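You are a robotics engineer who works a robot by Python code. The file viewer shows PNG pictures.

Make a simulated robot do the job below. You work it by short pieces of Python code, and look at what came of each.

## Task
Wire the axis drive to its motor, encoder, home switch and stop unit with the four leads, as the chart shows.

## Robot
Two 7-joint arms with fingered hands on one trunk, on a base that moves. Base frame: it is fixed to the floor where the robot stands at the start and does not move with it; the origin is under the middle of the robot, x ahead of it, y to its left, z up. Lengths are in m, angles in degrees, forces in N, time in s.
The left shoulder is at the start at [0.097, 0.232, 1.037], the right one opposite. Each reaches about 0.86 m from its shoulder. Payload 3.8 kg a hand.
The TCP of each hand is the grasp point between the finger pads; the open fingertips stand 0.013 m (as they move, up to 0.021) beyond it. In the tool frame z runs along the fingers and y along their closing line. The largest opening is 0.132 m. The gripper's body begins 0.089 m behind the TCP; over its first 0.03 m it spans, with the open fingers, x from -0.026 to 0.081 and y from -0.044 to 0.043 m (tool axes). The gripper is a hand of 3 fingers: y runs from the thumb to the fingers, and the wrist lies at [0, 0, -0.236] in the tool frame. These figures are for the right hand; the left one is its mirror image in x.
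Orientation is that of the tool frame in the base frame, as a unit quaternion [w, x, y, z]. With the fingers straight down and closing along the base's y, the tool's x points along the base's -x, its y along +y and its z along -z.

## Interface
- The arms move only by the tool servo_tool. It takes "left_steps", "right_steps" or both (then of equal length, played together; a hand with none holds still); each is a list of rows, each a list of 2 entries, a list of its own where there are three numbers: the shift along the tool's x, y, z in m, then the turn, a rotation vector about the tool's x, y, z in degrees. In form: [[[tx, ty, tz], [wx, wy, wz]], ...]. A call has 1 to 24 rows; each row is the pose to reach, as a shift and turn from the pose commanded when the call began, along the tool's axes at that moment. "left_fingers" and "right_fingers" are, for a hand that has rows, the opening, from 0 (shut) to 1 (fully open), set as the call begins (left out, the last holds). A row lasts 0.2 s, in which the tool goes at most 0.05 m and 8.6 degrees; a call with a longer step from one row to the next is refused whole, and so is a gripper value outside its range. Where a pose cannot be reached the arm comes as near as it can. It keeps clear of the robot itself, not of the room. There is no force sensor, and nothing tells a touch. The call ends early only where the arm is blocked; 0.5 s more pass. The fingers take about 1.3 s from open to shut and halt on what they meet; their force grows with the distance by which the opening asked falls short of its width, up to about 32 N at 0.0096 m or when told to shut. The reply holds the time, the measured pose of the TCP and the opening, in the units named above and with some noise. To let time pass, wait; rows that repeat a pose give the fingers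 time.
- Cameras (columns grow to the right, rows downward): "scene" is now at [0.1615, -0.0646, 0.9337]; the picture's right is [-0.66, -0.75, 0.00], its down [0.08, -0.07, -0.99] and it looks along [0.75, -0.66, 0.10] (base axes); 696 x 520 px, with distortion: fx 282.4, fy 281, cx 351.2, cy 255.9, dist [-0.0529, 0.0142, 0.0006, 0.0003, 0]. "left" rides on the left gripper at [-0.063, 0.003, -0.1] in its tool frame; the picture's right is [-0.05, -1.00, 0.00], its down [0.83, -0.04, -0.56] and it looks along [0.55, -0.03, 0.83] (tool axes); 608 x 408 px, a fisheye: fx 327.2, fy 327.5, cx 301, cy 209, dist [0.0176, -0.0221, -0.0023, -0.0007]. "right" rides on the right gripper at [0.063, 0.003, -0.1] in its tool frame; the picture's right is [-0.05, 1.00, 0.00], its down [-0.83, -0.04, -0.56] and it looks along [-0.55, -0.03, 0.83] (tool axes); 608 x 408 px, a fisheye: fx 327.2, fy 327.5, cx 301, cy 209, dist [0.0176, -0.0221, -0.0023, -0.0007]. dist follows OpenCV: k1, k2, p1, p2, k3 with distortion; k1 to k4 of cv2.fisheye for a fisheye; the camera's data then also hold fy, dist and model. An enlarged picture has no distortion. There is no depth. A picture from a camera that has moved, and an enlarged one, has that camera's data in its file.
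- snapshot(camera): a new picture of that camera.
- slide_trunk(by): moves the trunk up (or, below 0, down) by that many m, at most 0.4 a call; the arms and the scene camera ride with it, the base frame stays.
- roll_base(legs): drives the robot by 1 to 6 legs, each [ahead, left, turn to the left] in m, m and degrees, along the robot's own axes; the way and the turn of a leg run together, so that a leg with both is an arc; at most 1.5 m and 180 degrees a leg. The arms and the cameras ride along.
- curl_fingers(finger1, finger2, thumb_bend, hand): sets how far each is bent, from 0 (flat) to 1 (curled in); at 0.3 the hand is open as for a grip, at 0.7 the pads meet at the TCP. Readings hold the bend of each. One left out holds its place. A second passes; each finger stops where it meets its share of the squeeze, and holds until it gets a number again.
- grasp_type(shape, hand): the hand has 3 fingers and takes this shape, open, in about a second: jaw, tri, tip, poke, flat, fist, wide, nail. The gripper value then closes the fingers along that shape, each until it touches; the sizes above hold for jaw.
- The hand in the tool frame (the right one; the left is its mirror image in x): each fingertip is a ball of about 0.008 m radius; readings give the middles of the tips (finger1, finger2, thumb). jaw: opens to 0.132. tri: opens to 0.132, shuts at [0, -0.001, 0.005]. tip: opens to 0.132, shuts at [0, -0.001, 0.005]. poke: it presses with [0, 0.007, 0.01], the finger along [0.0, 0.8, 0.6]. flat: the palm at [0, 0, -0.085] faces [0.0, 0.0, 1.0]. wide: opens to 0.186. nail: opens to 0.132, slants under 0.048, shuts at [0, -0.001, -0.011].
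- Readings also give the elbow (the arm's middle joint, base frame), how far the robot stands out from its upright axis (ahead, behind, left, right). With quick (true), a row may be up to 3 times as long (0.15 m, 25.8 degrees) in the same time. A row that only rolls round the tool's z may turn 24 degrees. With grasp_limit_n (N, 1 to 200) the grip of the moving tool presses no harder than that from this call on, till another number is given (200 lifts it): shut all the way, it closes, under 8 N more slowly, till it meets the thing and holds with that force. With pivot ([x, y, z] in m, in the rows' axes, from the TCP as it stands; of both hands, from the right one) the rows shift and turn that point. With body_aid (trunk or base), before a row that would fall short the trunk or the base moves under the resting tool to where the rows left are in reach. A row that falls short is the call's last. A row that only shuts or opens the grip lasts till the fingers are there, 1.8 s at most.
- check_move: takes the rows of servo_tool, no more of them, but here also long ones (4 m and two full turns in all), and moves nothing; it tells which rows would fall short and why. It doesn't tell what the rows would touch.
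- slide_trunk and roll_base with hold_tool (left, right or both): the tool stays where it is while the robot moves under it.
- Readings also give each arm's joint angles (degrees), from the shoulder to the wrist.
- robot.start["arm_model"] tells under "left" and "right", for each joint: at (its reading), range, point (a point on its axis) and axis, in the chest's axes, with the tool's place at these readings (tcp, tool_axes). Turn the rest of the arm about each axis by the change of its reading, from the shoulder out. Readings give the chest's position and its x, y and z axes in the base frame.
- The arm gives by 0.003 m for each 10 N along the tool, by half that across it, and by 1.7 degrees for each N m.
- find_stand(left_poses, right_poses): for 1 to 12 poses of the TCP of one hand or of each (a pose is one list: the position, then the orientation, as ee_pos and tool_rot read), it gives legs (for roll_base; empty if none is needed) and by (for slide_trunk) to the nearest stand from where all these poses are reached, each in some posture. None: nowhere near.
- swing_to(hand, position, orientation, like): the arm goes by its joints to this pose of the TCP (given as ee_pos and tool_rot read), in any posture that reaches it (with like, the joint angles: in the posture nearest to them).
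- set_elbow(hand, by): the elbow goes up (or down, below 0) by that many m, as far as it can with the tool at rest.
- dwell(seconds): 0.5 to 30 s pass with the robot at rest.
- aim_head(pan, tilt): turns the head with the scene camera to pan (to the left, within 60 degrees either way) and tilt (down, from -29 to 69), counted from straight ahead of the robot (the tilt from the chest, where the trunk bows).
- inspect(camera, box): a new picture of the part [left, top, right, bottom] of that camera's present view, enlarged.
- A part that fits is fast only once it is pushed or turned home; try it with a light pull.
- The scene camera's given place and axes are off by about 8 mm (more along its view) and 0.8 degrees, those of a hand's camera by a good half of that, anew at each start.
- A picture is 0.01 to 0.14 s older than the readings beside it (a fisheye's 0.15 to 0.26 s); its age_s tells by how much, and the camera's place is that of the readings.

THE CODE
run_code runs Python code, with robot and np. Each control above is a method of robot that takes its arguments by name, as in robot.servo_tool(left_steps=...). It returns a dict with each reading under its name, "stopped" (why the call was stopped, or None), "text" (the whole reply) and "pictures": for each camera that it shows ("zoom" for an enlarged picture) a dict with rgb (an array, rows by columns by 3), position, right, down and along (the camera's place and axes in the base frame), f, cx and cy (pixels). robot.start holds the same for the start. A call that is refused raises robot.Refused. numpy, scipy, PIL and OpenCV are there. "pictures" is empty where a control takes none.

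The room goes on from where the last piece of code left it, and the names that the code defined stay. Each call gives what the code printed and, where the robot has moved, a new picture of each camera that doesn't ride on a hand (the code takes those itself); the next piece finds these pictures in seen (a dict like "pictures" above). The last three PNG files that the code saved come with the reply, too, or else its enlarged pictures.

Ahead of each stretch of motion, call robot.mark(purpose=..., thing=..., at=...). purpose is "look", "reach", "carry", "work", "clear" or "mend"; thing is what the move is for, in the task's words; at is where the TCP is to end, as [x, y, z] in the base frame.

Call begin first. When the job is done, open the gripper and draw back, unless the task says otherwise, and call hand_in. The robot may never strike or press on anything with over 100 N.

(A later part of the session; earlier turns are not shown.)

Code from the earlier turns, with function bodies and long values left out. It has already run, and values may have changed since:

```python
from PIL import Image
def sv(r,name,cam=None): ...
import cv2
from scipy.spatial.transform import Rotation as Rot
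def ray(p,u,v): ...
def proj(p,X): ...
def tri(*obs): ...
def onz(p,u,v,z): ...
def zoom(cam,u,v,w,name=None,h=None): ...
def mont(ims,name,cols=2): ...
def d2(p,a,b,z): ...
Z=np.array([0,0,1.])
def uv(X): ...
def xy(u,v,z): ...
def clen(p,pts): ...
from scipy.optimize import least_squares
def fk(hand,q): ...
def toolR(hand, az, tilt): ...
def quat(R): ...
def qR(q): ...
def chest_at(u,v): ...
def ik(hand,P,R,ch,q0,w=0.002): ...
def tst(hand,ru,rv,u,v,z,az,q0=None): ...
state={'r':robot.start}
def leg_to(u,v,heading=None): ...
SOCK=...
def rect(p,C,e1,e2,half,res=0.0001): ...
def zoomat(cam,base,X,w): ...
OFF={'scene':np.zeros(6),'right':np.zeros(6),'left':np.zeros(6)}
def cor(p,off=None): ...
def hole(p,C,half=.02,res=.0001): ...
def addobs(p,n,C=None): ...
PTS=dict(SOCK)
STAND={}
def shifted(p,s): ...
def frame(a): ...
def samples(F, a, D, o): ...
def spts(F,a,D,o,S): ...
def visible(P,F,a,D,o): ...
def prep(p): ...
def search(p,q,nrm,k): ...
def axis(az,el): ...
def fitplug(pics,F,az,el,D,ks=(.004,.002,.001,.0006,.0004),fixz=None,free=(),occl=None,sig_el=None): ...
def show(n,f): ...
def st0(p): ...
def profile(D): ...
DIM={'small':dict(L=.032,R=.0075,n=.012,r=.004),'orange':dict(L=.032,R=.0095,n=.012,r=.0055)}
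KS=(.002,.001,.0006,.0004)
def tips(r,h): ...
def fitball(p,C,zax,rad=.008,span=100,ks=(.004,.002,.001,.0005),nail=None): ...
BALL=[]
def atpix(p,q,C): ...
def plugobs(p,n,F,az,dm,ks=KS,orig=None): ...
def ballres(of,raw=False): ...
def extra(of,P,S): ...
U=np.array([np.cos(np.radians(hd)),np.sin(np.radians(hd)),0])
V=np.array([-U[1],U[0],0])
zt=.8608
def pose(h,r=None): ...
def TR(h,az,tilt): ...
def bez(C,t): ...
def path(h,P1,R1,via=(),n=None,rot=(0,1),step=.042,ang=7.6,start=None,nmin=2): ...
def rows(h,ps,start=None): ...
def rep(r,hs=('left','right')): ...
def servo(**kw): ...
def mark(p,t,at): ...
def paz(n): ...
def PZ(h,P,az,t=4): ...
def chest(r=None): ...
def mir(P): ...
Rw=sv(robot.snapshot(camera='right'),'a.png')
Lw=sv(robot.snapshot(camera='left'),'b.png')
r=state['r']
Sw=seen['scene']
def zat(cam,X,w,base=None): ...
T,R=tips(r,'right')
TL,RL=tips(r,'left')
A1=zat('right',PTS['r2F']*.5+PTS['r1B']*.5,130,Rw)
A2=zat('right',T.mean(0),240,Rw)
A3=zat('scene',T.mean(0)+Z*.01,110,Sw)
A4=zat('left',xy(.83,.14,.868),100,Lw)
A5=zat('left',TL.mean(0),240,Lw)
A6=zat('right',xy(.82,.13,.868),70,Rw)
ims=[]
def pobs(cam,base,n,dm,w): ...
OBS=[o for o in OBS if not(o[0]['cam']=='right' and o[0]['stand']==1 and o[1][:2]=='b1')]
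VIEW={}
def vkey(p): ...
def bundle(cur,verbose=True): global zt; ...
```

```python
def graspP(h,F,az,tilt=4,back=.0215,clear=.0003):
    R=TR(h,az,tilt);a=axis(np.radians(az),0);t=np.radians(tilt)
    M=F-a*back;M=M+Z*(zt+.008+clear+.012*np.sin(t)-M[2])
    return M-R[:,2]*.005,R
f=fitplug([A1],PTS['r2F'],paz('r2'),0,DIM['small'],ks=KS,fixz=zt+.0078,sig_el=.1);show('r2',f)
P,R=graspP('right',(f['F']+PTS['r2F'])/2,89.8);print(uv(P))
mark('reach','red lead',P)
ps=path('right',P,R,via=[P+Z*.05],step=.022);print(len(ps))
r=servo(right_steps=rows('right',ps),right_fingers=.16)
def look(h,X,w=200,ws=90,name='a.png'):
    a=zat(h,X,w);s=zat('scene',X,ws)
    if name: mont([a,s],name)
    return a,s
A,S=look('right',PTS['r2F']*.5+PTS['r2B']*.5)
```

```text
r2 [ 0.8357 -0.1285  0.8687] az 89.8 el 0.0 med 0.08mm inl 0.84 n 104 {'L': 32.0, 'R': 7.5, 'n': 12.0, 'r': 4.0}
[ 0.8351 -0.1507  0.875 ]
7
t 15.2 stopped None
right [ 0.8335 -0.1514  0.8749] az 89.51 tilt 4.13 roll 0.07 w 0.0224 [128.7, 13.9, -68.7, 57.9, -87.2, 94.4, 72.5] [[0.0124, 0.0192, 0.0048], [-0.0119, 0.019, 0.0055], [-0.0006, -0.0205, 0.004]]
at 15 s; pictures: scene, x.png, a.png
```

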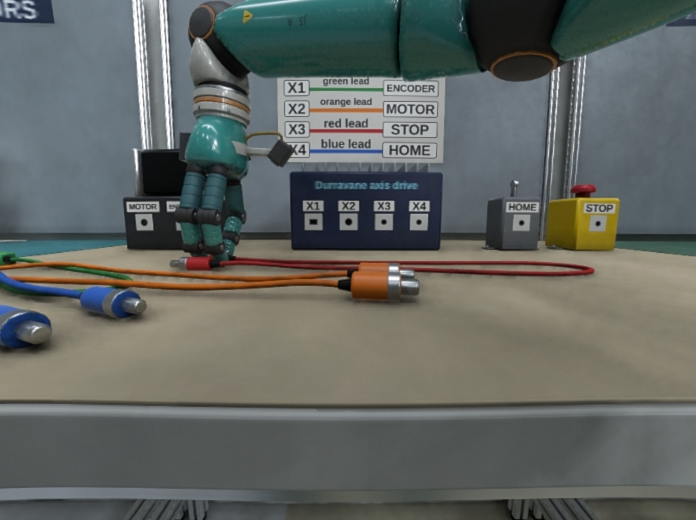

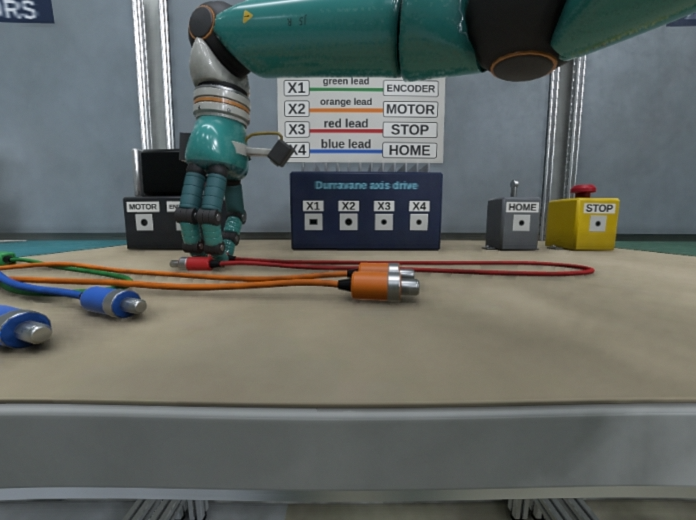

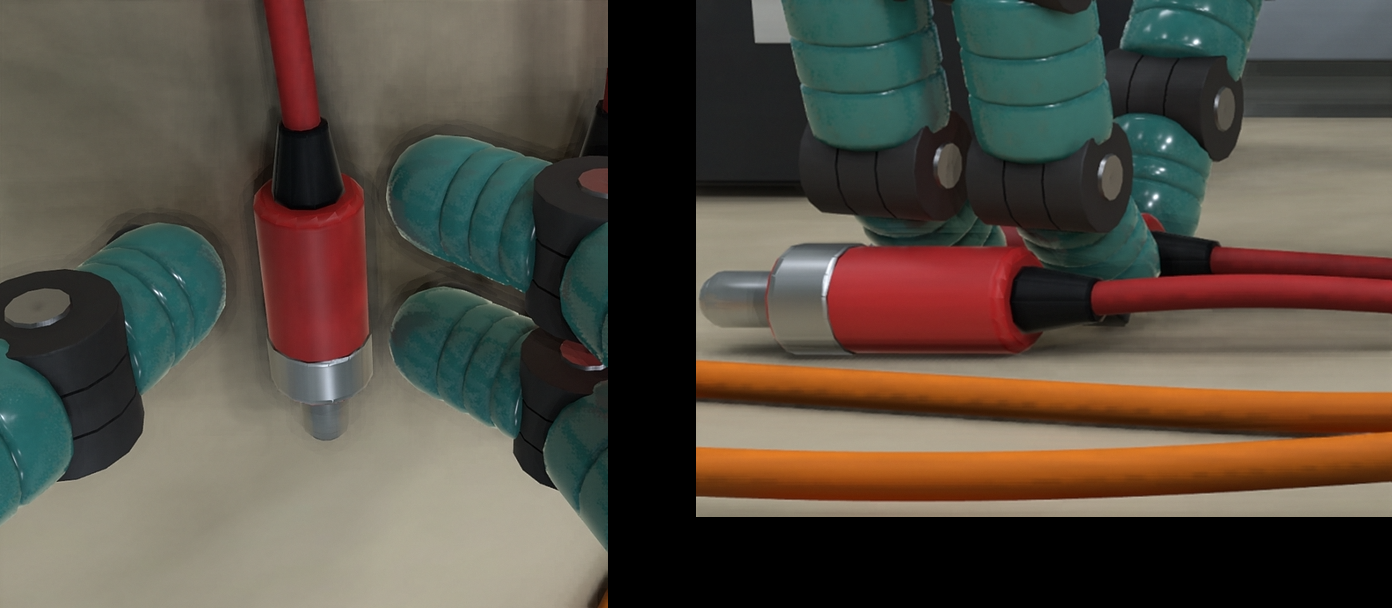

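```python
def zat(cam,X,w,base=None):
    if base is None: base=robot.snapshot(camera=cam)['pictures'][cam]
    base['cam']=cam
    p=zoomat(cam,cor(base),X,w);p['stand']=state.get('stand',1);return p
def intool(h,f,r=None):
    P,R=pose(h,r);F=R.T@(f['F']-P);a=R.T@f['a'];s=-1 if h=='right' else 1
    print('in tool: F mm',np.round(F*1000,1),'yaw %.1f pitch %.1f'%(np.degrees(np.arctan2(a[1],s*a[0])),np.degrees(np.arcsin(a[2]))),'rear',np.round((F-a*.032)*1000,1));return F,a
f=fitplug([A],PTS['r2F'],paz('r2'),0,DIM['small'],ks=KS,sig_el=.1);show('r2',f);intool('right',f)
f=fitplug([A],PTS['r2F'],paz('r2'),0,DIM['small'],ks=KS,sig_el=.1,fixz=zt+.0078);show('r2',f);intool('right',f)
Image.fromarray(f['ims'][0]).save('a.png')
```

```text
r2 [ 0.8332 -0.1305  0.8669] az 89.6 el 0.0 med 0.07mm inl 0.77 n 102 {'L': 32.0, 'R': 7.5, 'n': 12.0, 'r': 4.0}
in tool: F mm [-20.2   0.5   9.5] yaw 0.0 pitch 4.1 rear [11.7  0.5  7.2]
r2 [ 0.8331 -0.132   0.8687] az 89.2 el -0.0 med 0.15mm inl 0.70 n 101 {'L': 32.0, 'R': 7.5, 'n': 12.0, 'r': 4.0}
in tool: F mm [-18.9   0.5   7.6] yaw -0.3 pitch 4.1 rear [13.   0.7  5.3]
at 15 s; pictures: a.png
```

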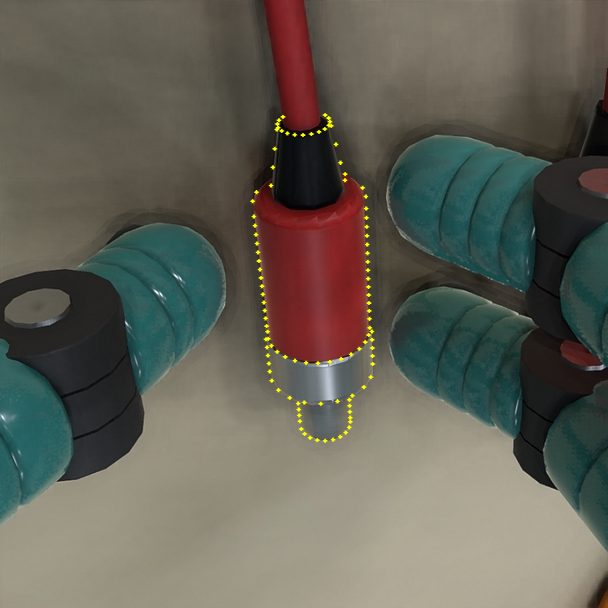

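```python
mark('reach','red lead',P)
z0=[[0,0,0],[0,0,0]]
r=servo(right_steps=[z0],right_fingers=0)
A,S=look('right',PTS['r2F']*.5+PTS['r2B']*.5);print(r['right_bend'])
f=fitplug([A],f['F'],f['az'],0,DIM['small'],ks=KS);show('r2',f);intool('right',f)
```

```text
t 16.3 stopped None
right [ 0.8339 -0.1513  0.8747] az 89.51 tilt 4.00 roll 0.29 w 0.0105 [128.7, 13.8, -68.7, 57.8, -87.2, 94.4, 72.4] [[0.0123, 0.0114, 0.0048], [-0.0116, 0.0114, 0.0048], [0.0001, -0.0131, 0.003]]
[0.68, 0.69, 0.66]
r2 [ 0.8362 -0.1305  0.8685] az 87.6 el 0.3 med 0.09mm inl 0.76 n 87 {'L': 32.0, 'R': 7.5, 'n': 12.0, 'r': 4.0}
in tool: F mm [-20.3  -2.1   7.6] yaw -1.9 pitch 3.7 rear [11.6 -1.1  5.5]
at 16 s; pictures: scene, a.png
```

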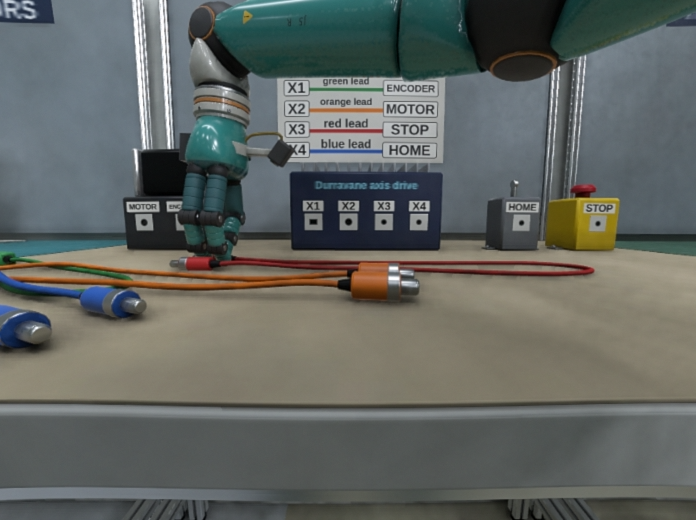

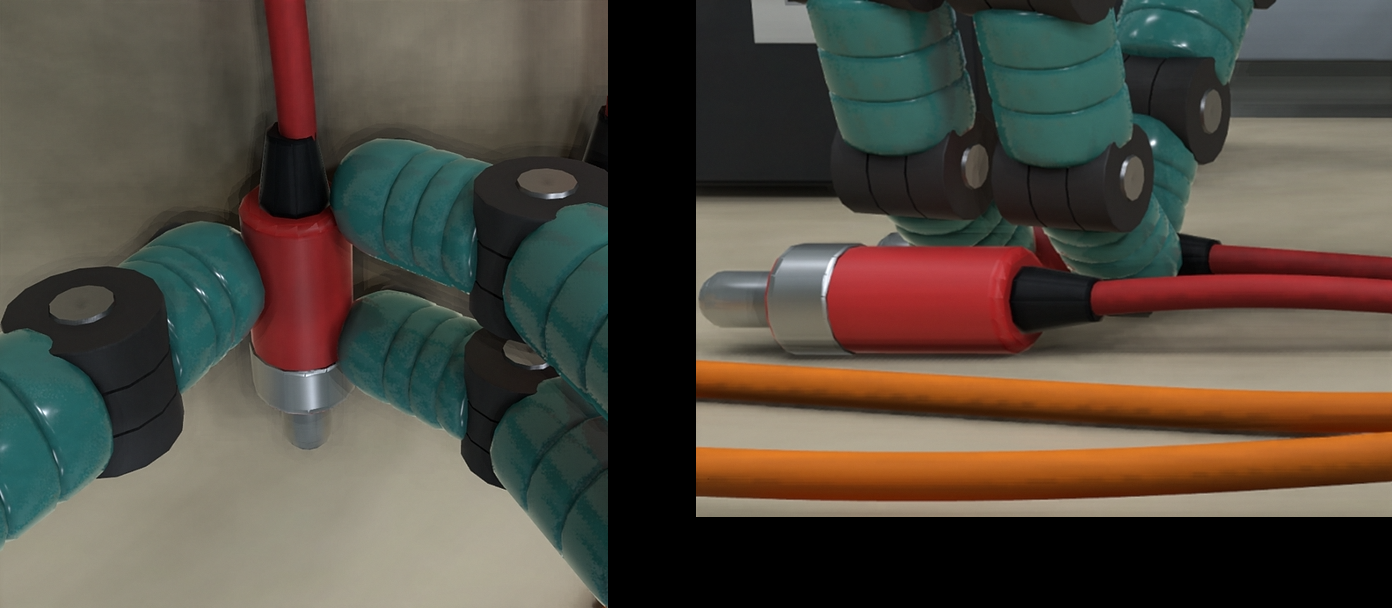

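```python
Ft,at=intool('right',f)
mark('carry','red lead',SOCK['STOP']-U*.02)
P0,R0_=pose('right')
r=servo(right_steps=rows('right',path('right',P0+Z*.05+U*.01-V*.012,TR('right',82,4),via=[P0+Z*.03],step=.018)))
def inhand(h,Ft,at,dm,pics=None,w=170,name='a.png',ks=(.002,.001,.0006,.0004),scene=True,ws=70):
    P,R=pose(h);F=P+R@Ft;a=R@at;au=uv(a)
    A=zat(h,F-a*.012,w);S=zat('scene',F-a*.012,ws)
    f=fitplug([A],F,np.degrees(np.arctan2(au[1],au[0])),np.degrees(np.arcsin(au[2])),DIM[dm],ks=ks,occl=fingerocc(h));show('hand',f);Ft,at=intool(h,f)
    im=S['rgb'].copy();pc=cor(S);o=pc['position'];Sx_=samples(f['F'],f['a'],DIM[dm],o);Pp,_=spts(f['F'],f['a'],DIM[dm],o,Sx_)
    for w_ in proj(pc,Pp[visible(Pp,f['F'],f['a'],DIM[dm],o)]): cv2.circle(im,(int(round(w_[0])),int(round(w_[1]))),1,(255,255,0),-1)
    mont([f['ims'][0],im],name);return f,Ft,at,A,S
def fingerocc(h,r=None):
    r=r or state['r'];T,R=tips(r,h);C=[]
    for i in range(3):
        sg=1 if i<2 else -1;J=T[i]+R@np.array([0,sg*.018,-.014]);K=J+R@np.array([0,sg*.008,-.03])
        C+=[(T[i]+(J-T[i])*t,(.0088 if i<2 else .0098)+.002*t) for t in np.linspace(0,1,6)]+[(J+(K-J)*t,.012) for t in np.linspace(0,1,6)]
    Cc=np.array([c for c,_ in C]);rr=np.array([k for _,k in C])
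    def occ(P,o):
        d=o-P;d/=np.linalg.norm(d,axis=1)[:,None];W=Cc[None]-P[:,None];t=np.maximum((W*d[:,None]).sum(2),0)
        return (np.linalg.norm(W-t[...,None]*d[:,None],axis=2)<rr).any(1)
    return occ
f,Ft,at,A,S=inhand('right',Ft,at,'small')
```

```text
in tool: F mm [-20.3  -2.1   7.6] yaw -1.9 pitch 3.7 rear [11.6 -1.1  5.5]
t 18.1 stopped None
right [ 0.8454 -0.1617  0.9255] az 82.17 tilt 4.24 roll -0.39 w 0.0101 [133.1, 15.5, -67.0, 55.1, -85.4, 98.0, 77.4] [[0.0123, 0.0123, 0.0051], [-0.0116, 0.0114, 0.0048], [0.0001, -0.0131, 0.003]]
hand [ 0.85   -0.143   0.9181] az 78.7 el -0.9 med 0.07mm inl 0.82 n 62 {'L': 32.0, 'R': 7.5, 'n': 12.0, 'r': 4.0}
in tool: F mm [-18.6  -1.9   8.8] yaw -3.4 pitch 5.2 rear [13.2 -0.   5.9]
at 18 s; pictures: scene, a.png
```

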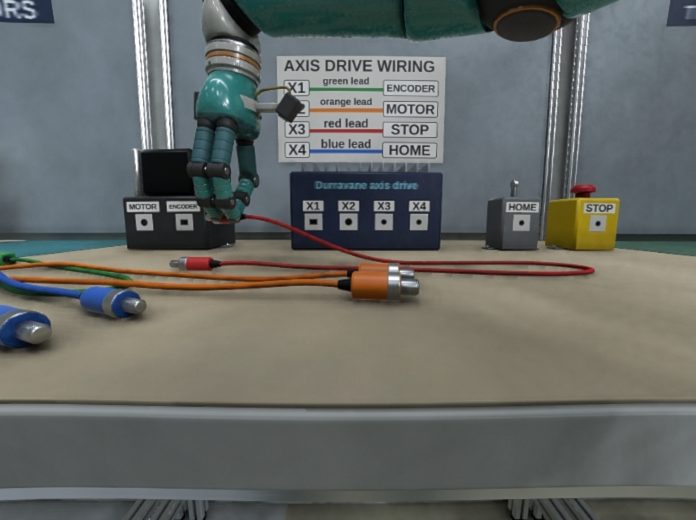

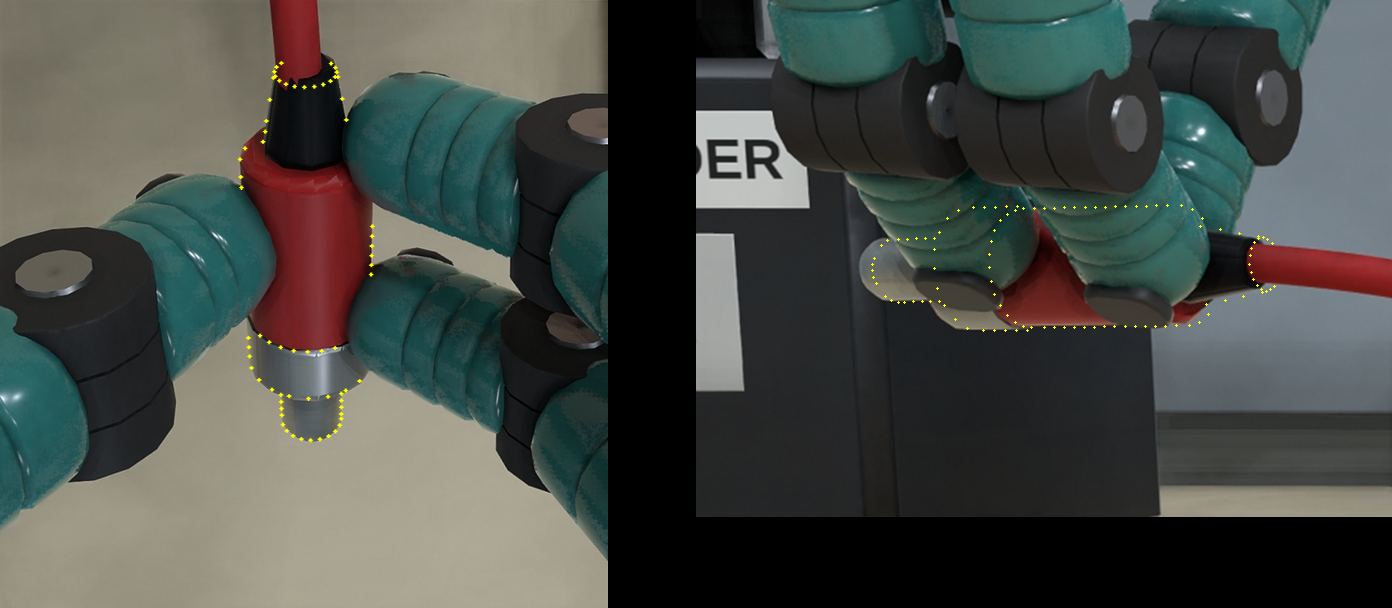

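```python
def toolfor(h,Ft,at,F,az=0,el=0,roll=0):
    at=at/np.linalg.norm(at);a=axis(np.radians(az),np.radians(el))
    y=np.array([0,1.,0]);y=y-at*(y@at);y/=np.linalg.norm(y);Bt=np.stack([at,y,np.cross(at,y)],1)
    yw=np.cross(Z,a);yw/=np.linalg.norm(yw);yw=yw*(1 if h=='right' else -1);yw=Rot.from_rotvec(a*np.radians(roll)).apply(yw)
    R=np.stack([a,yw,np.cross(a,yw)],1)@Bt.T
    return F-R@Ft,R
Ft=np.array([-.020,-.002,.0083]);at=np.array([-1,-np.tan(np.radians(2.8)),np.tan(np.radians(4.5))]);at/=np.linalg.norm(at)
P,R=toolfor('right',Ft,at,SOCK['STOP']-U*.027);print(uv(P))
ps=path('right',P,R,via=[xy(.88,-.25,1.0),xy(.88,-.6,.97),xy(.88,-.745,.92)],rot=(0,.7),step=.04);print(len(ps))
c=robot.check_move(right_steps=rows('right',ps));print(c['text'])
if 'every row is in reach' in c['text']:
    r=servo(right_steps=rows('right',ps))
    f,Ft2,at2,A,S=inhand('right',Ft,at,'small',w=200)
```

```text
[ 0.94   -0.7445  0.9182]
18
every row is in reach
right fingertips at the last pose, as now bent (base frame): [[0.551, -1.048, 0.913], [0.573, -1.057, 0.915], [0.553, -1.075, 0.916]]
t 22.1 stopped None
right [ 0.9405 -0.746   0.9189] az 2.85 tilt 4.27 roll -0.37 w 0.0095 [115.9, 77.1, -67.9, 60.8, -87.1, 98.6, 98.2] [[0.0123, 0.0109, 0.0056], [-0.0125, 0.0097, 0.0053], [0.0001, -0.0131, 0.003]]
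hand [ 0.9646 -0.7466  0.9116] az -2.2 el 4.2 med 0.08mm inl 0.75 n 57 {'L': 32.0, 'R': 7.5, 'n': 12.0, 'r': 4.0}
in tool: F mm [-23.4  -1.7   9.1] yaw -5.1 pitch 0.1 rear [8.5 1.1 9. ]
at 22 s; pictures: scene, a.png
```

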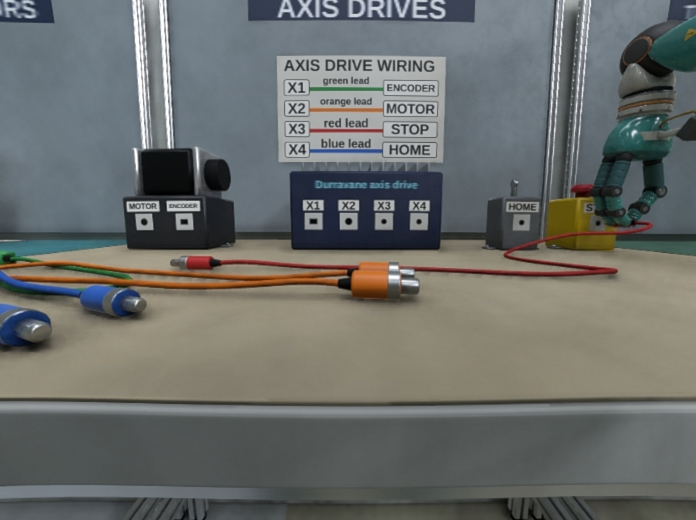

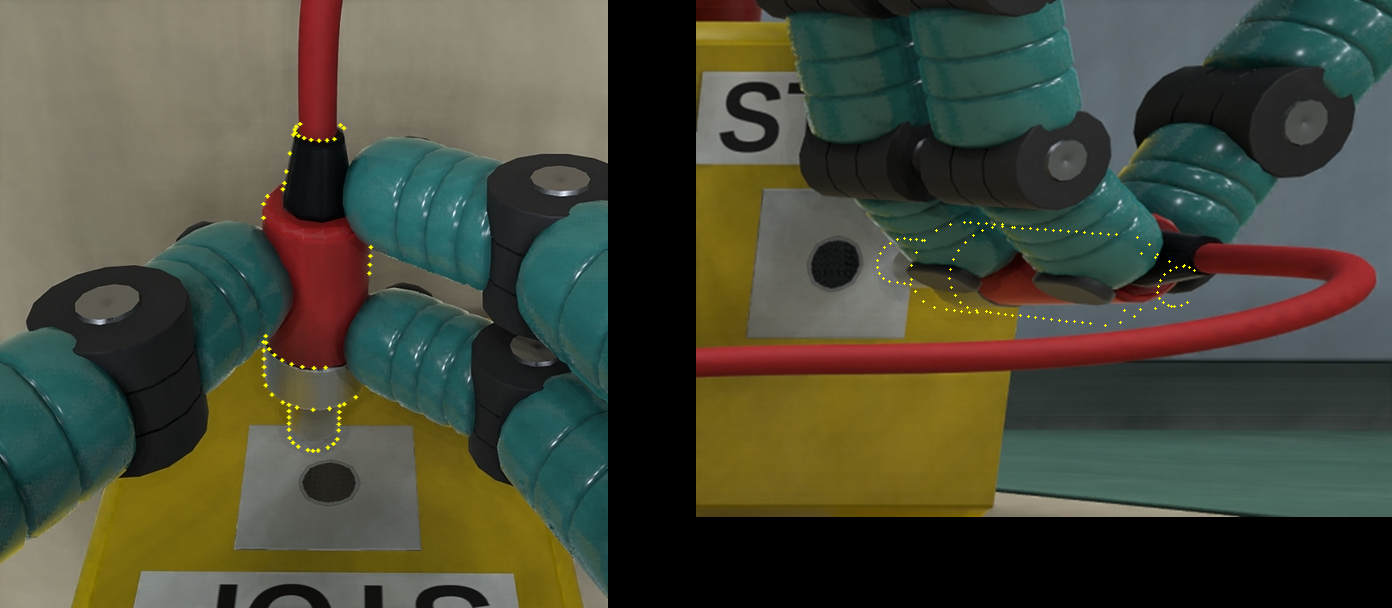

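```python
def anchored(p,n):
    q,im=hole(p,SOCK[n],half=.012)
    if q is None: print('no hole in',p['cam']);return p
    pc=cor(p);o,d=ray(pc,*q);t=SOCK[n]-o;dist=np.linalg.norm(t);t/=dist;rv=np.cross(d,t)
    print(p['cam'],'anchor shift mm',np.round(uv((t-d)*dist)*1000,1))
    Rr_=Rot.from_rotvec(rv).as_matrix();out=dict(pc);out['cam']='none'
    for k in('right','down','along'): out[k]=Rr_@pc[k]
    out['hole']=q;return out
OFF['none']=np.zeros(6)
def azel(a): au=uv(a);return np.degrees(np.arctan2(au[1],au[0])),np.degrees(np.arcsin(au[2]))
def atsock(h,n,Ft,at,dm,A=None,S=None,name='a.png',ks=(.002,.001,.0006,.0004),el=None):
    P,R=pose(h);F=P+R@Ft;a=R@at
    if A is None: A=zat(h,F*.7+SOCK[n]*.3-a*.012,190);S=zat('scene',F*.7+SOCK[n]*.3-a*.012,72)
    Aa,Sa=anchored(A,n),anchored(S,n);az_,el_=azel(a)
    f=fitplug([Aa,Sa],F,az_,el_ if el is None else el,DIM[dm],ks=ks,occl=fingerocc(h));show('both',f);Ft,at=intool(h,f)
    print('tip-socket mm',np.round(uv(f['F']+f['a']*.012-SOCK[n])*1000,2))
    mont([cv2.resize(i,None,fx=1.4,fy=1.4,interpolation=cv2.INTER_CUBIC) for i in f['ims']],name);return f,Ft,at,A,S
f,Ft2,at2,A,S=atsock('right','STOP',Ft+np.array([-.002,0,.001]),at,'small',A,S,el=-1.5)
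```

```text
right anchor shift mm [-0.2 -0.7 -0.2]
scene anchor shift mm [ 0.4  0.5 -0.2]
both [ 0.9631 -0.7472  0.9117] az -2.5 el -2.1 med 0.08mm inl 0.88 n 96 {'L': 32.0, 'R': 7.5, 'n': 12.0, 'r': 4.0}
in tool: F mm [-21.9  -2.2   8.9] yaw -5.4 pitch 6.4 rear [9.8 0.8 5.3]
tip-socket mm [-12.6   -2.28  -0.17]
at 22 s; pictures: a.png
```

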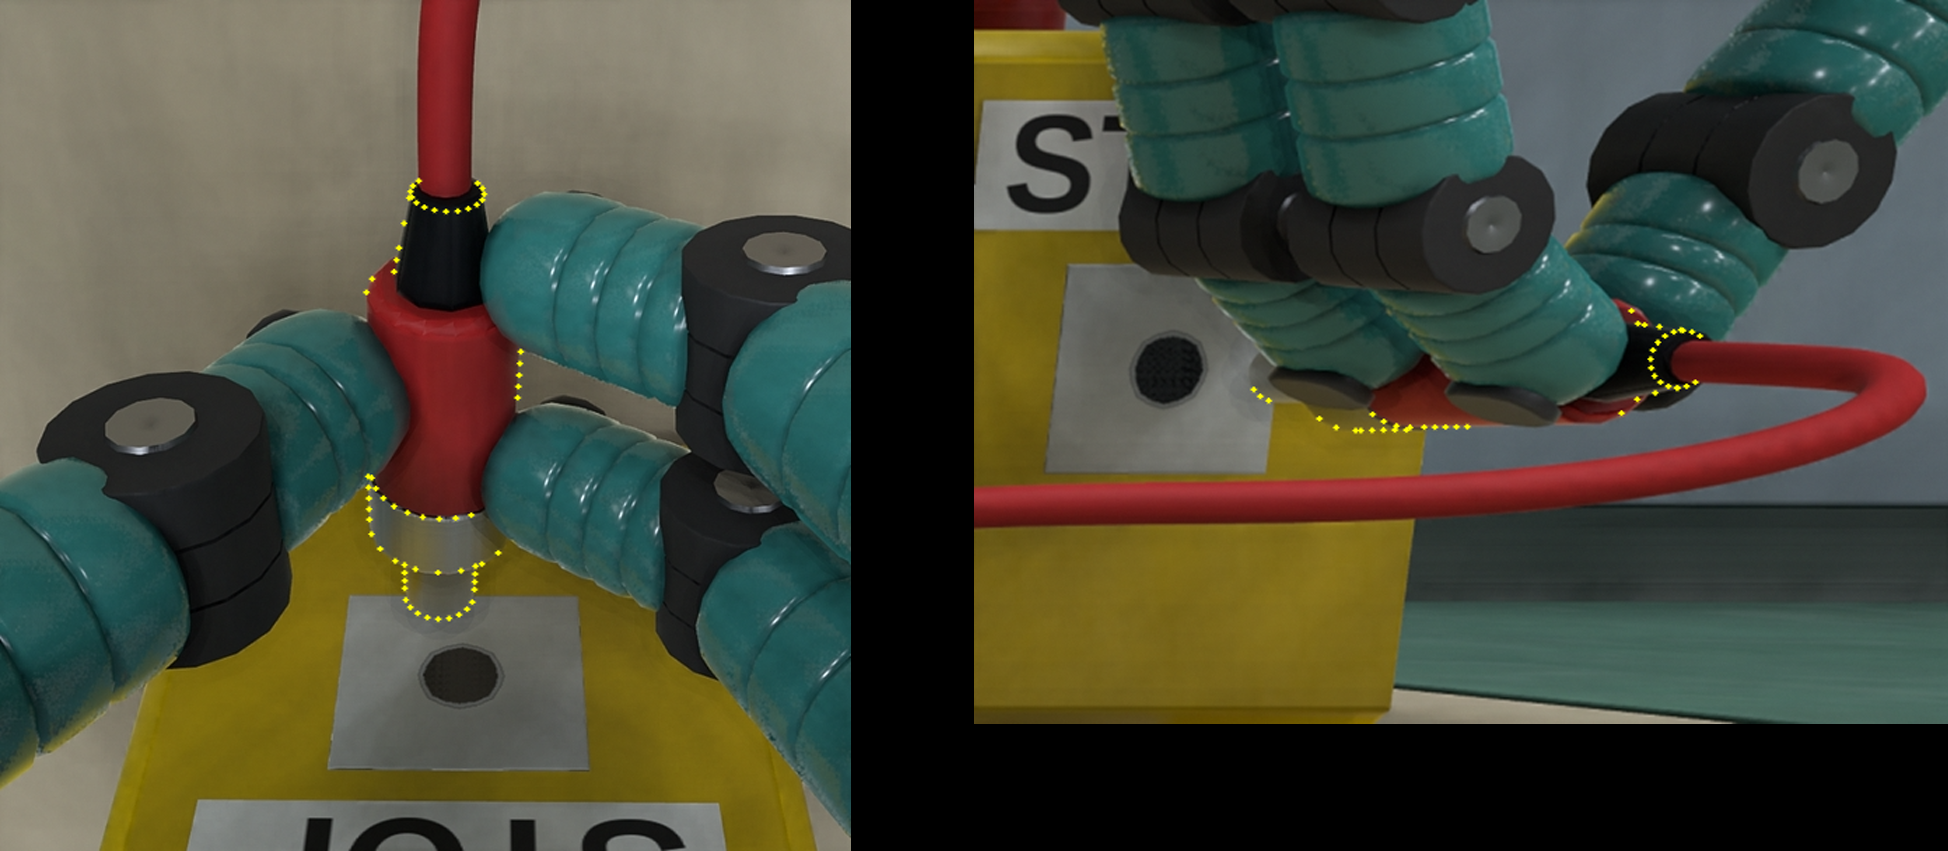

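```python
Ft,at=Ft2,at2
P,R=toolfor('right',Ft,at,SOCK['STOP']-U*.015)
r=servo(right_steps=rows('right',path('right',P,R,n=2)));print(uv(P))
f,Ft,at,A,S=atsock('right','STOP',Ft,at,'small')
```

```text
t 22.8 stopped None
right [ 0.9499 -0.7436  0.9178] az 5.50 tilt 6.52 roll -0.10 w 0.0096 [115.1, 77.5, -67.2, 61.3, -87.0, 96.1, 95.5] [[0.0117, 0.0113, 0.0043], [-0.0125, 0.0097, 0.0053], [0.0001, -0.0131, 0.003]]
[ 0.9498 -0.7454  0.9178]
right anchor shift mm [-0.8 -2.3 -0.9]
no hole in scene
both [ 0.9701 -0.7448  0.9113] az -3.8 el -0.6 med 0.15mm inl 0.70 n 79 {'L': 32.0, 'R': 7.5, 'n': 12.0, 'r': 4.0}
in tool: F mm [-19.2  -3.1   8.7] yaw -9.4 pitch 7.1 rear [12.1  2.1  4.8]
tip-socket mm [-5.56 -0.17 -0.27]
at 23 s; pictures: scene, a.png
```

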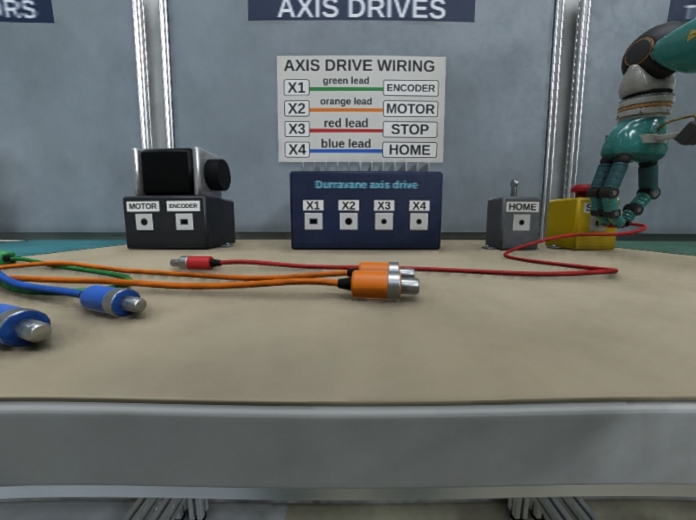

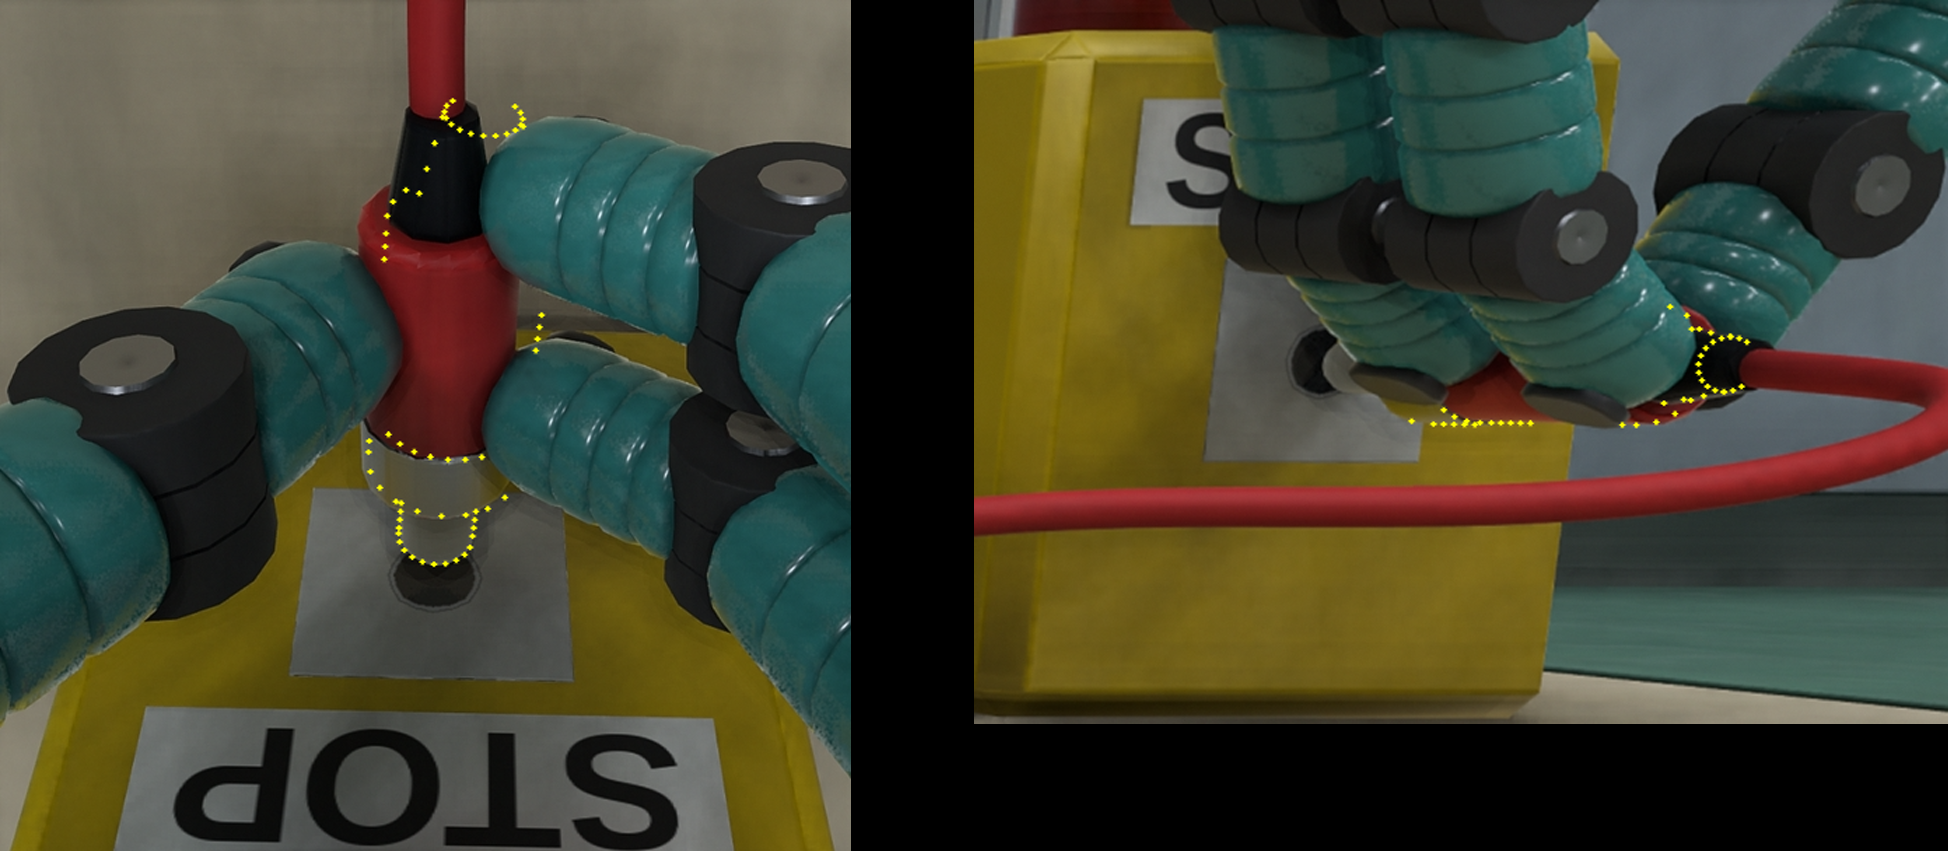

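```python
def plate(p,n,occl=None,ks=(.003,.0015,.0007,.0004)):
    pc=cor(p);o=pc['position'];C=SOCK[n];hw,hh=.015,.014;t=np.linspace(-.92,.92,16);P=[];N=[]
    for sg in(1,-1):
        P+=[V*sg*hw+Z*hh*k for k in t]+[Z*sg*hh+V*hw*k for k in t];N+=[V*sg]*len(t)+[Z*sg]*len(t)
    P=np.array(P);N=np.array(N);v=np.ones(len(P),bool) if occl is None else ~occl(C+P,o);P,N=P[v],N[v];x=np.zeros(2);sc=p['f']/((C-o)@pc['along'])
    T=np.cross(N,U)
    for k in ks:
      for _ in range(2):
        X=C+P+V*x[0]+Z*x[1];q=proj(pc,X);tt=proj(pc,X+T*1e-4)-q;tt/=np.linalg.norm(tt,axis=1)[:,None];nn=np.stack([-tt[:,1],tt[:,0]],1)
        dd,ok=search(p,q,nn,max(3,k*sc*.8));tg=q+nn*dd[:,None]
        fn=lambda x:(((proj(pc,C+P+V*x[0]+Z*x[1])-tg)*nn).sum(1)/sc*1e4)[ok]
        x=least_squares(fn,x,loss='cauchy',f_scale=max(1,k*1500),x_scale=.001).x
    X=C+V*x[0]+Z*x[1];return proj(pc,X)[0],proj(pc,X+P),(np.abs(fn(x))<2).mean()
def anchored(p,n,occl=None):
    q,pts,inl=plate(p,n,occl);pc=cor(p);o,d=ray(pc,*q);t=SOCK[n]-o;dist=np.linalg.norm(t);t/=dist;rv=np.cross(d,t)
    print(p['cam'],'anchor shift mm',np.round(uv((t-d)*dist)*1000,1),'inl %.2f'%inl)
    Rr_=Rot.from_rotvec(rv).as_matrix();out=dict(pc);out['cam']='none'
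    for k in('right','down','along'): out[k]=Rr_@pc[k]
    out['hole']=q;out['pts']=pts;out['Rr']=Rr_;return out
def atsock(h,n,Ft,at,dm,A=None,S=None,name='a.png',ks=(.0015,.001,.0006,.0004),el=None,fit=None):
    P,R=pose(h);F=P+R@Ft;a=R@at;oc=fingerocc(h)
    if A is None: A=zat(h,F*.7+SOCK[n]*.3-a*.012,190);S=zat('scene',F*.7+SOCK[n]*.3-a*.012,72)
    Aa,Sa=anchored(A,n,oc),anchored(S,n,oc);o=Aa['position'];F=o+Aa['Rr']@(F-o);az_,el_=azel(a)
    f=(fit or fitplug)([Aa,Sa],F,az_,el_ if el is None else el,DIM[dm],ks=ks,occl=oc);show('both',f);Ft,at=intool(h,f)
    print('tip-socket mm',np.round(uv(f['F']+f['a']*.012-SOCK[n])*1000,2))
    for im,p in zip(f['ims'],(Aa,Sa)):
        for w in p['pts']: cv2.circle(im,(int(round(w[0]*8)),int(round(w[1]*8))),9,(0,255,255),-1,cv2.LINE_AA,3)
    mont([cv2.resize(i,None,fx=1.3,fy=1.3,interpolation=cv2.INTER_CUBIC) for i in f['ims']],name);f['pics']=(Aa,Sa);return f,Ft,at,A,S
f,Ft,at,A,S=atsock('right','STOP',Ft2+np.array([0,.0007,0]),at2,'small',A,S)
```

```text
right anchor shift mm [-0.5 -2.4 -0.5] inl 0.65
scene anchor shift mm [ 0.3  0.3 -0.3] inl 1.00
both [ 0.9712 -0.7456  0.911 ] az 0.1 el -0.6 med 0.12mm inl 0.79 n 102 {'L': 32.0, 'R': 7.5, 'n': 12.0, 'r': 4.0}
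in tool: F mm [-20.2  -4.    9.1] yaw -5.5 pitch 7.1 rear [11.4 -1.   5.2]
tip-socket mm [-4.42 -0.12 -0.55]
at 23 s; pictures: a.png
```

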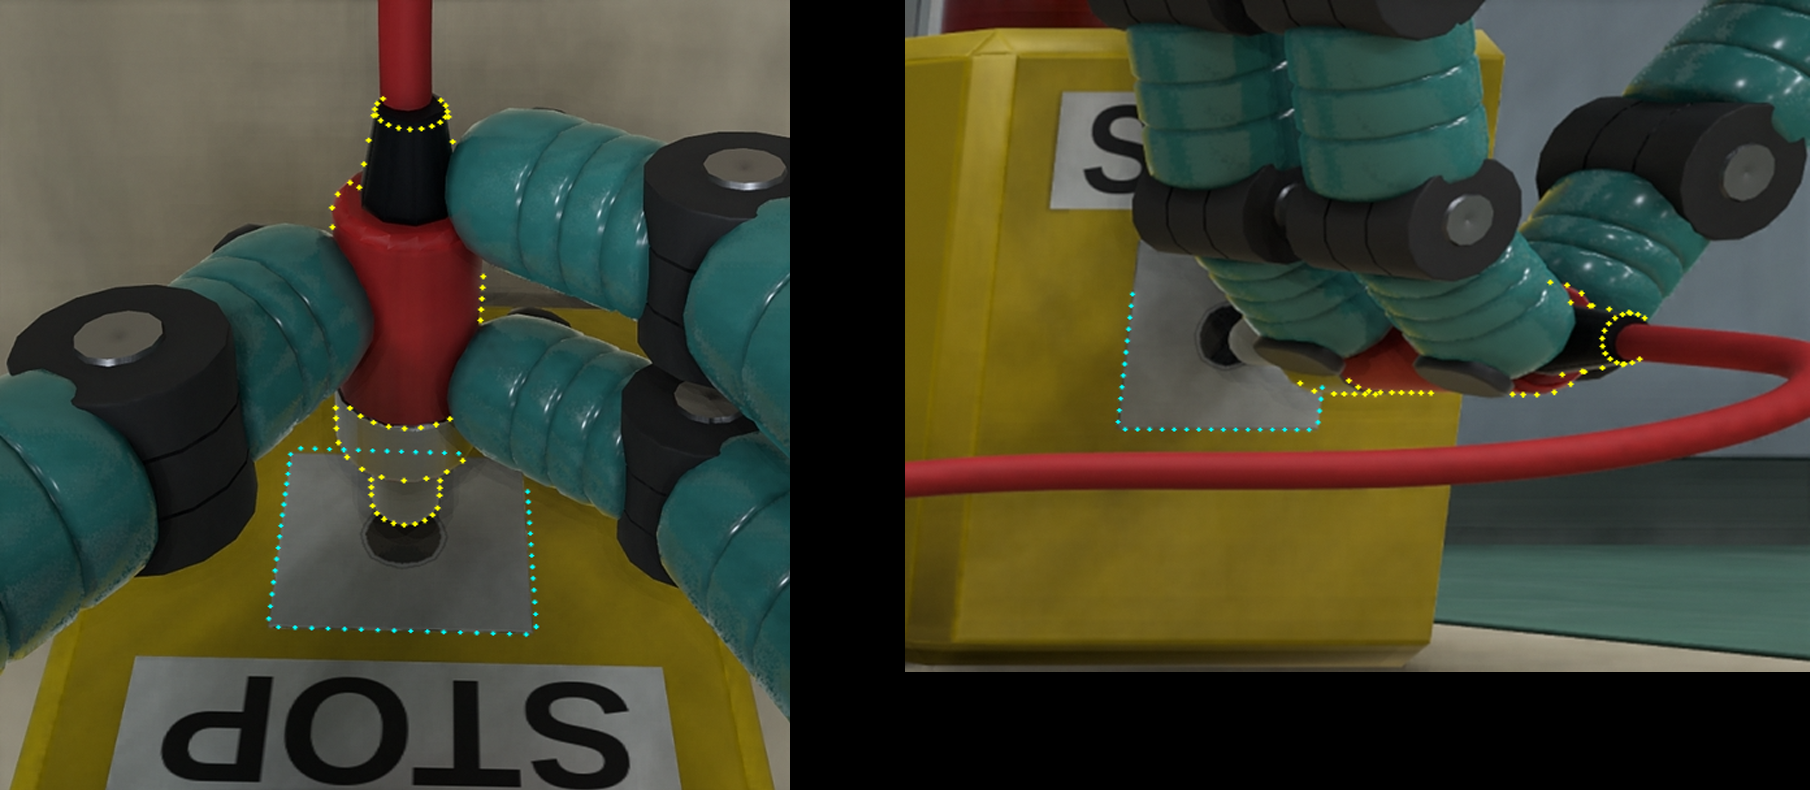

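```python
def shift(h,ds,**kw):
    P,R=pose(h);st=[[[float(v) for v in R.T@xy(*d)],[0,0,0]] for d in ds]
    return servo(**{h+'_steps':st},**{h+'_'+k:v for k,v in kw.items()})
mark('work','red lead',pose('right')[0]+U*.017)
r=shift('right',[(d,0.0001,0.0004) for d in(.003,.007,.011,.0145,.017,.018)])
f,Ft3,at3,A,S=atsock('right','STOP',Ft+np.array([.001,0.001,0]),at,'small')
```

```text
t 24.2 stopped None
right [ 0.9624 -0.7451  0.919 ] az 5.52 tilt 6.16 roll -0.05 w 0.0098 [116.6, 73.6, -67.7, 54.2, -88.4, 96.9, 92.2] [[0.0117, 0.0113, 0.0043], [-0.0125, 0.0097, 0.0053], [0.0001, -0.0126, 0.0026]]
right anchor shift mm [-0.2 -0.4 -0.2] inl 0.86
scene anchor shift mm [ 0.2  0.2 -0. ] inl 0.76
both [ 0.9832 -0.7457  0.9127] az 1.9 el 0.2 med 0.09mm inl 0.73 n 79 {'L': 32.0, 'R': 7.5, 'n': 12.0, 'r': 4.0}
in tool: F mm [-19.8  -2.6   8.5] yaw -3.6 pitch 6.0 rear [11.9 -0.6  5.2]
tip-socket mm [7.54 0.22 1.28]
at 24 s; pictures: scene, a.png
```

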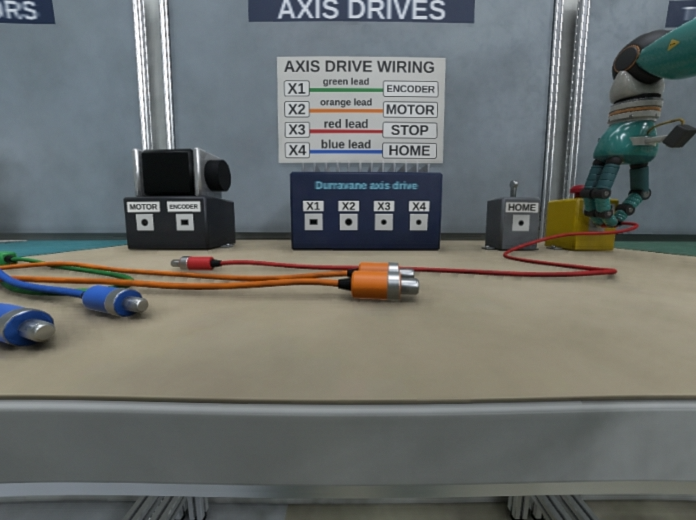

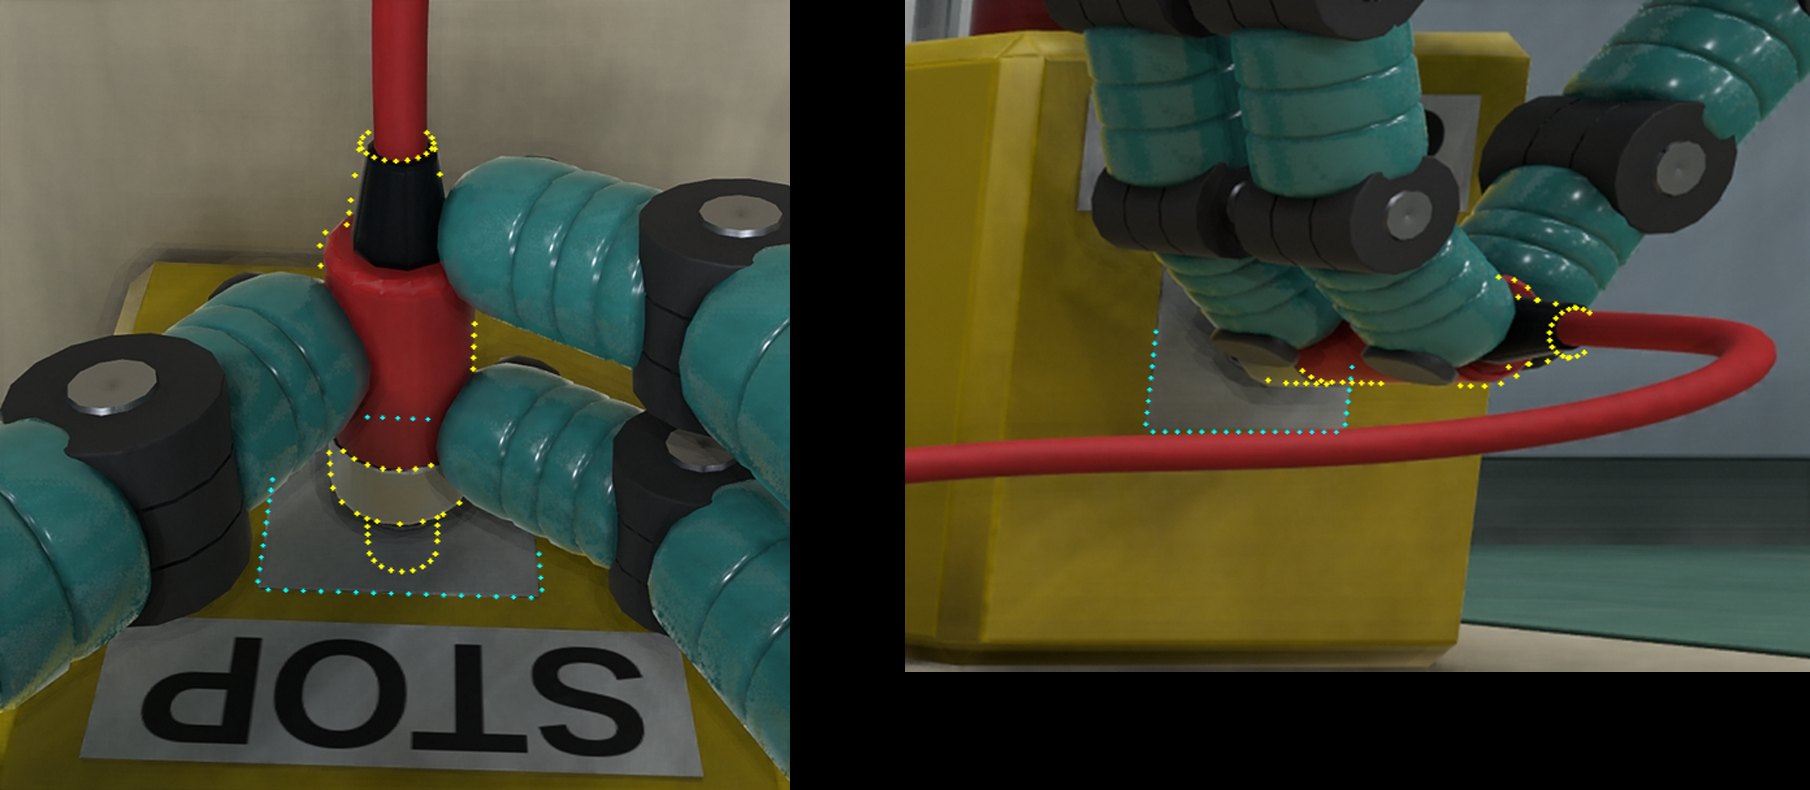

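```python
print(r['text'])
rs=[robot.snapshot(camera='right') for i in range(3)]
print(rs[0]['text']);print([x['pictures']['right']['position'] for x in rs])
B1=zat('right',SOCK['STOP']-U*.005,90);B2=zat('scene',SOCK['STOP']-U*.012,48)
def enh(p,g=.6): return (255*(p['rgb']/255.)**g).astype(np.uint8)
mont([enh(B1),enh(B2)],'a.png')
Image.fromarray(rs[0]['pictures']['right']['rgb']).save('b.png')
```

```text
clock: 24.2
left_ee_pos: [0.6509, -0.1601, 1.0015]
left_tool_rot: [-0.03, -0.383, 0.923, -0.013]
left_gripper_width: 0.0234
left_shape: jaw
left_bend: [0.63, 0.63, 0.63]
left_fingertips: [[-0.0127, 0.0187, 0.0048], [0.0125, 0.0186, 0.0054], [0.0006, -0.0198, 0.004]]
left_joint angles: [130.4, 121.1, -71.1, 114.2, -60.6, 110.9, 8.1]
left_elbow: [0.4732, 0.0505, 1.1168]
right_ee_pos: [0.5771, -1.0716, 0.919]
right_tool_rot: [0.053, 0.16, 0.986, -0.009]
right_gripper_width: 0.0098
right_shape: jaw
right_bend: [0.68, 0.69, 0.67]
right_fingertips: [[0.0117, 0.0113, 0.0043], [-0.0125, 0.0097, 0.0053], [0.0001, -0.0126, 0.0026]]
right_joint angles: [116.6, 73.6, -67.7, 54.2, -88.4, 96.9, 92.2]
right_elbow: [0.2818, -0.9544, 1.0854]
right joints allow a turn about the tool's z of: [80.0, -260.0]
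trunk travel left (down, up): [-0.325, 0.157]
robot x, y, heading: [0.1638, -0.4092, -24.3]
stands out: [0.674, 0.284, 0.618, 0.509]
chest position: [0.2067, -0.4302, 1.0247]
chest axes: [[0.7823, -0.3525, -0.5136], [0.4108, 0.9117, -0.0002], [0.4683, -0.2108, 0.858]]
head pan, tilt: [-0.1, 8.0]
taken
[array([ 0.5093, -1.0471,  1.0129]), array([ 0.5093, -1.0471,  1.0129]), array([ 0.5093, -1.0471,  1.0129])]
at 24 s; pictures: a.png, b.png
```

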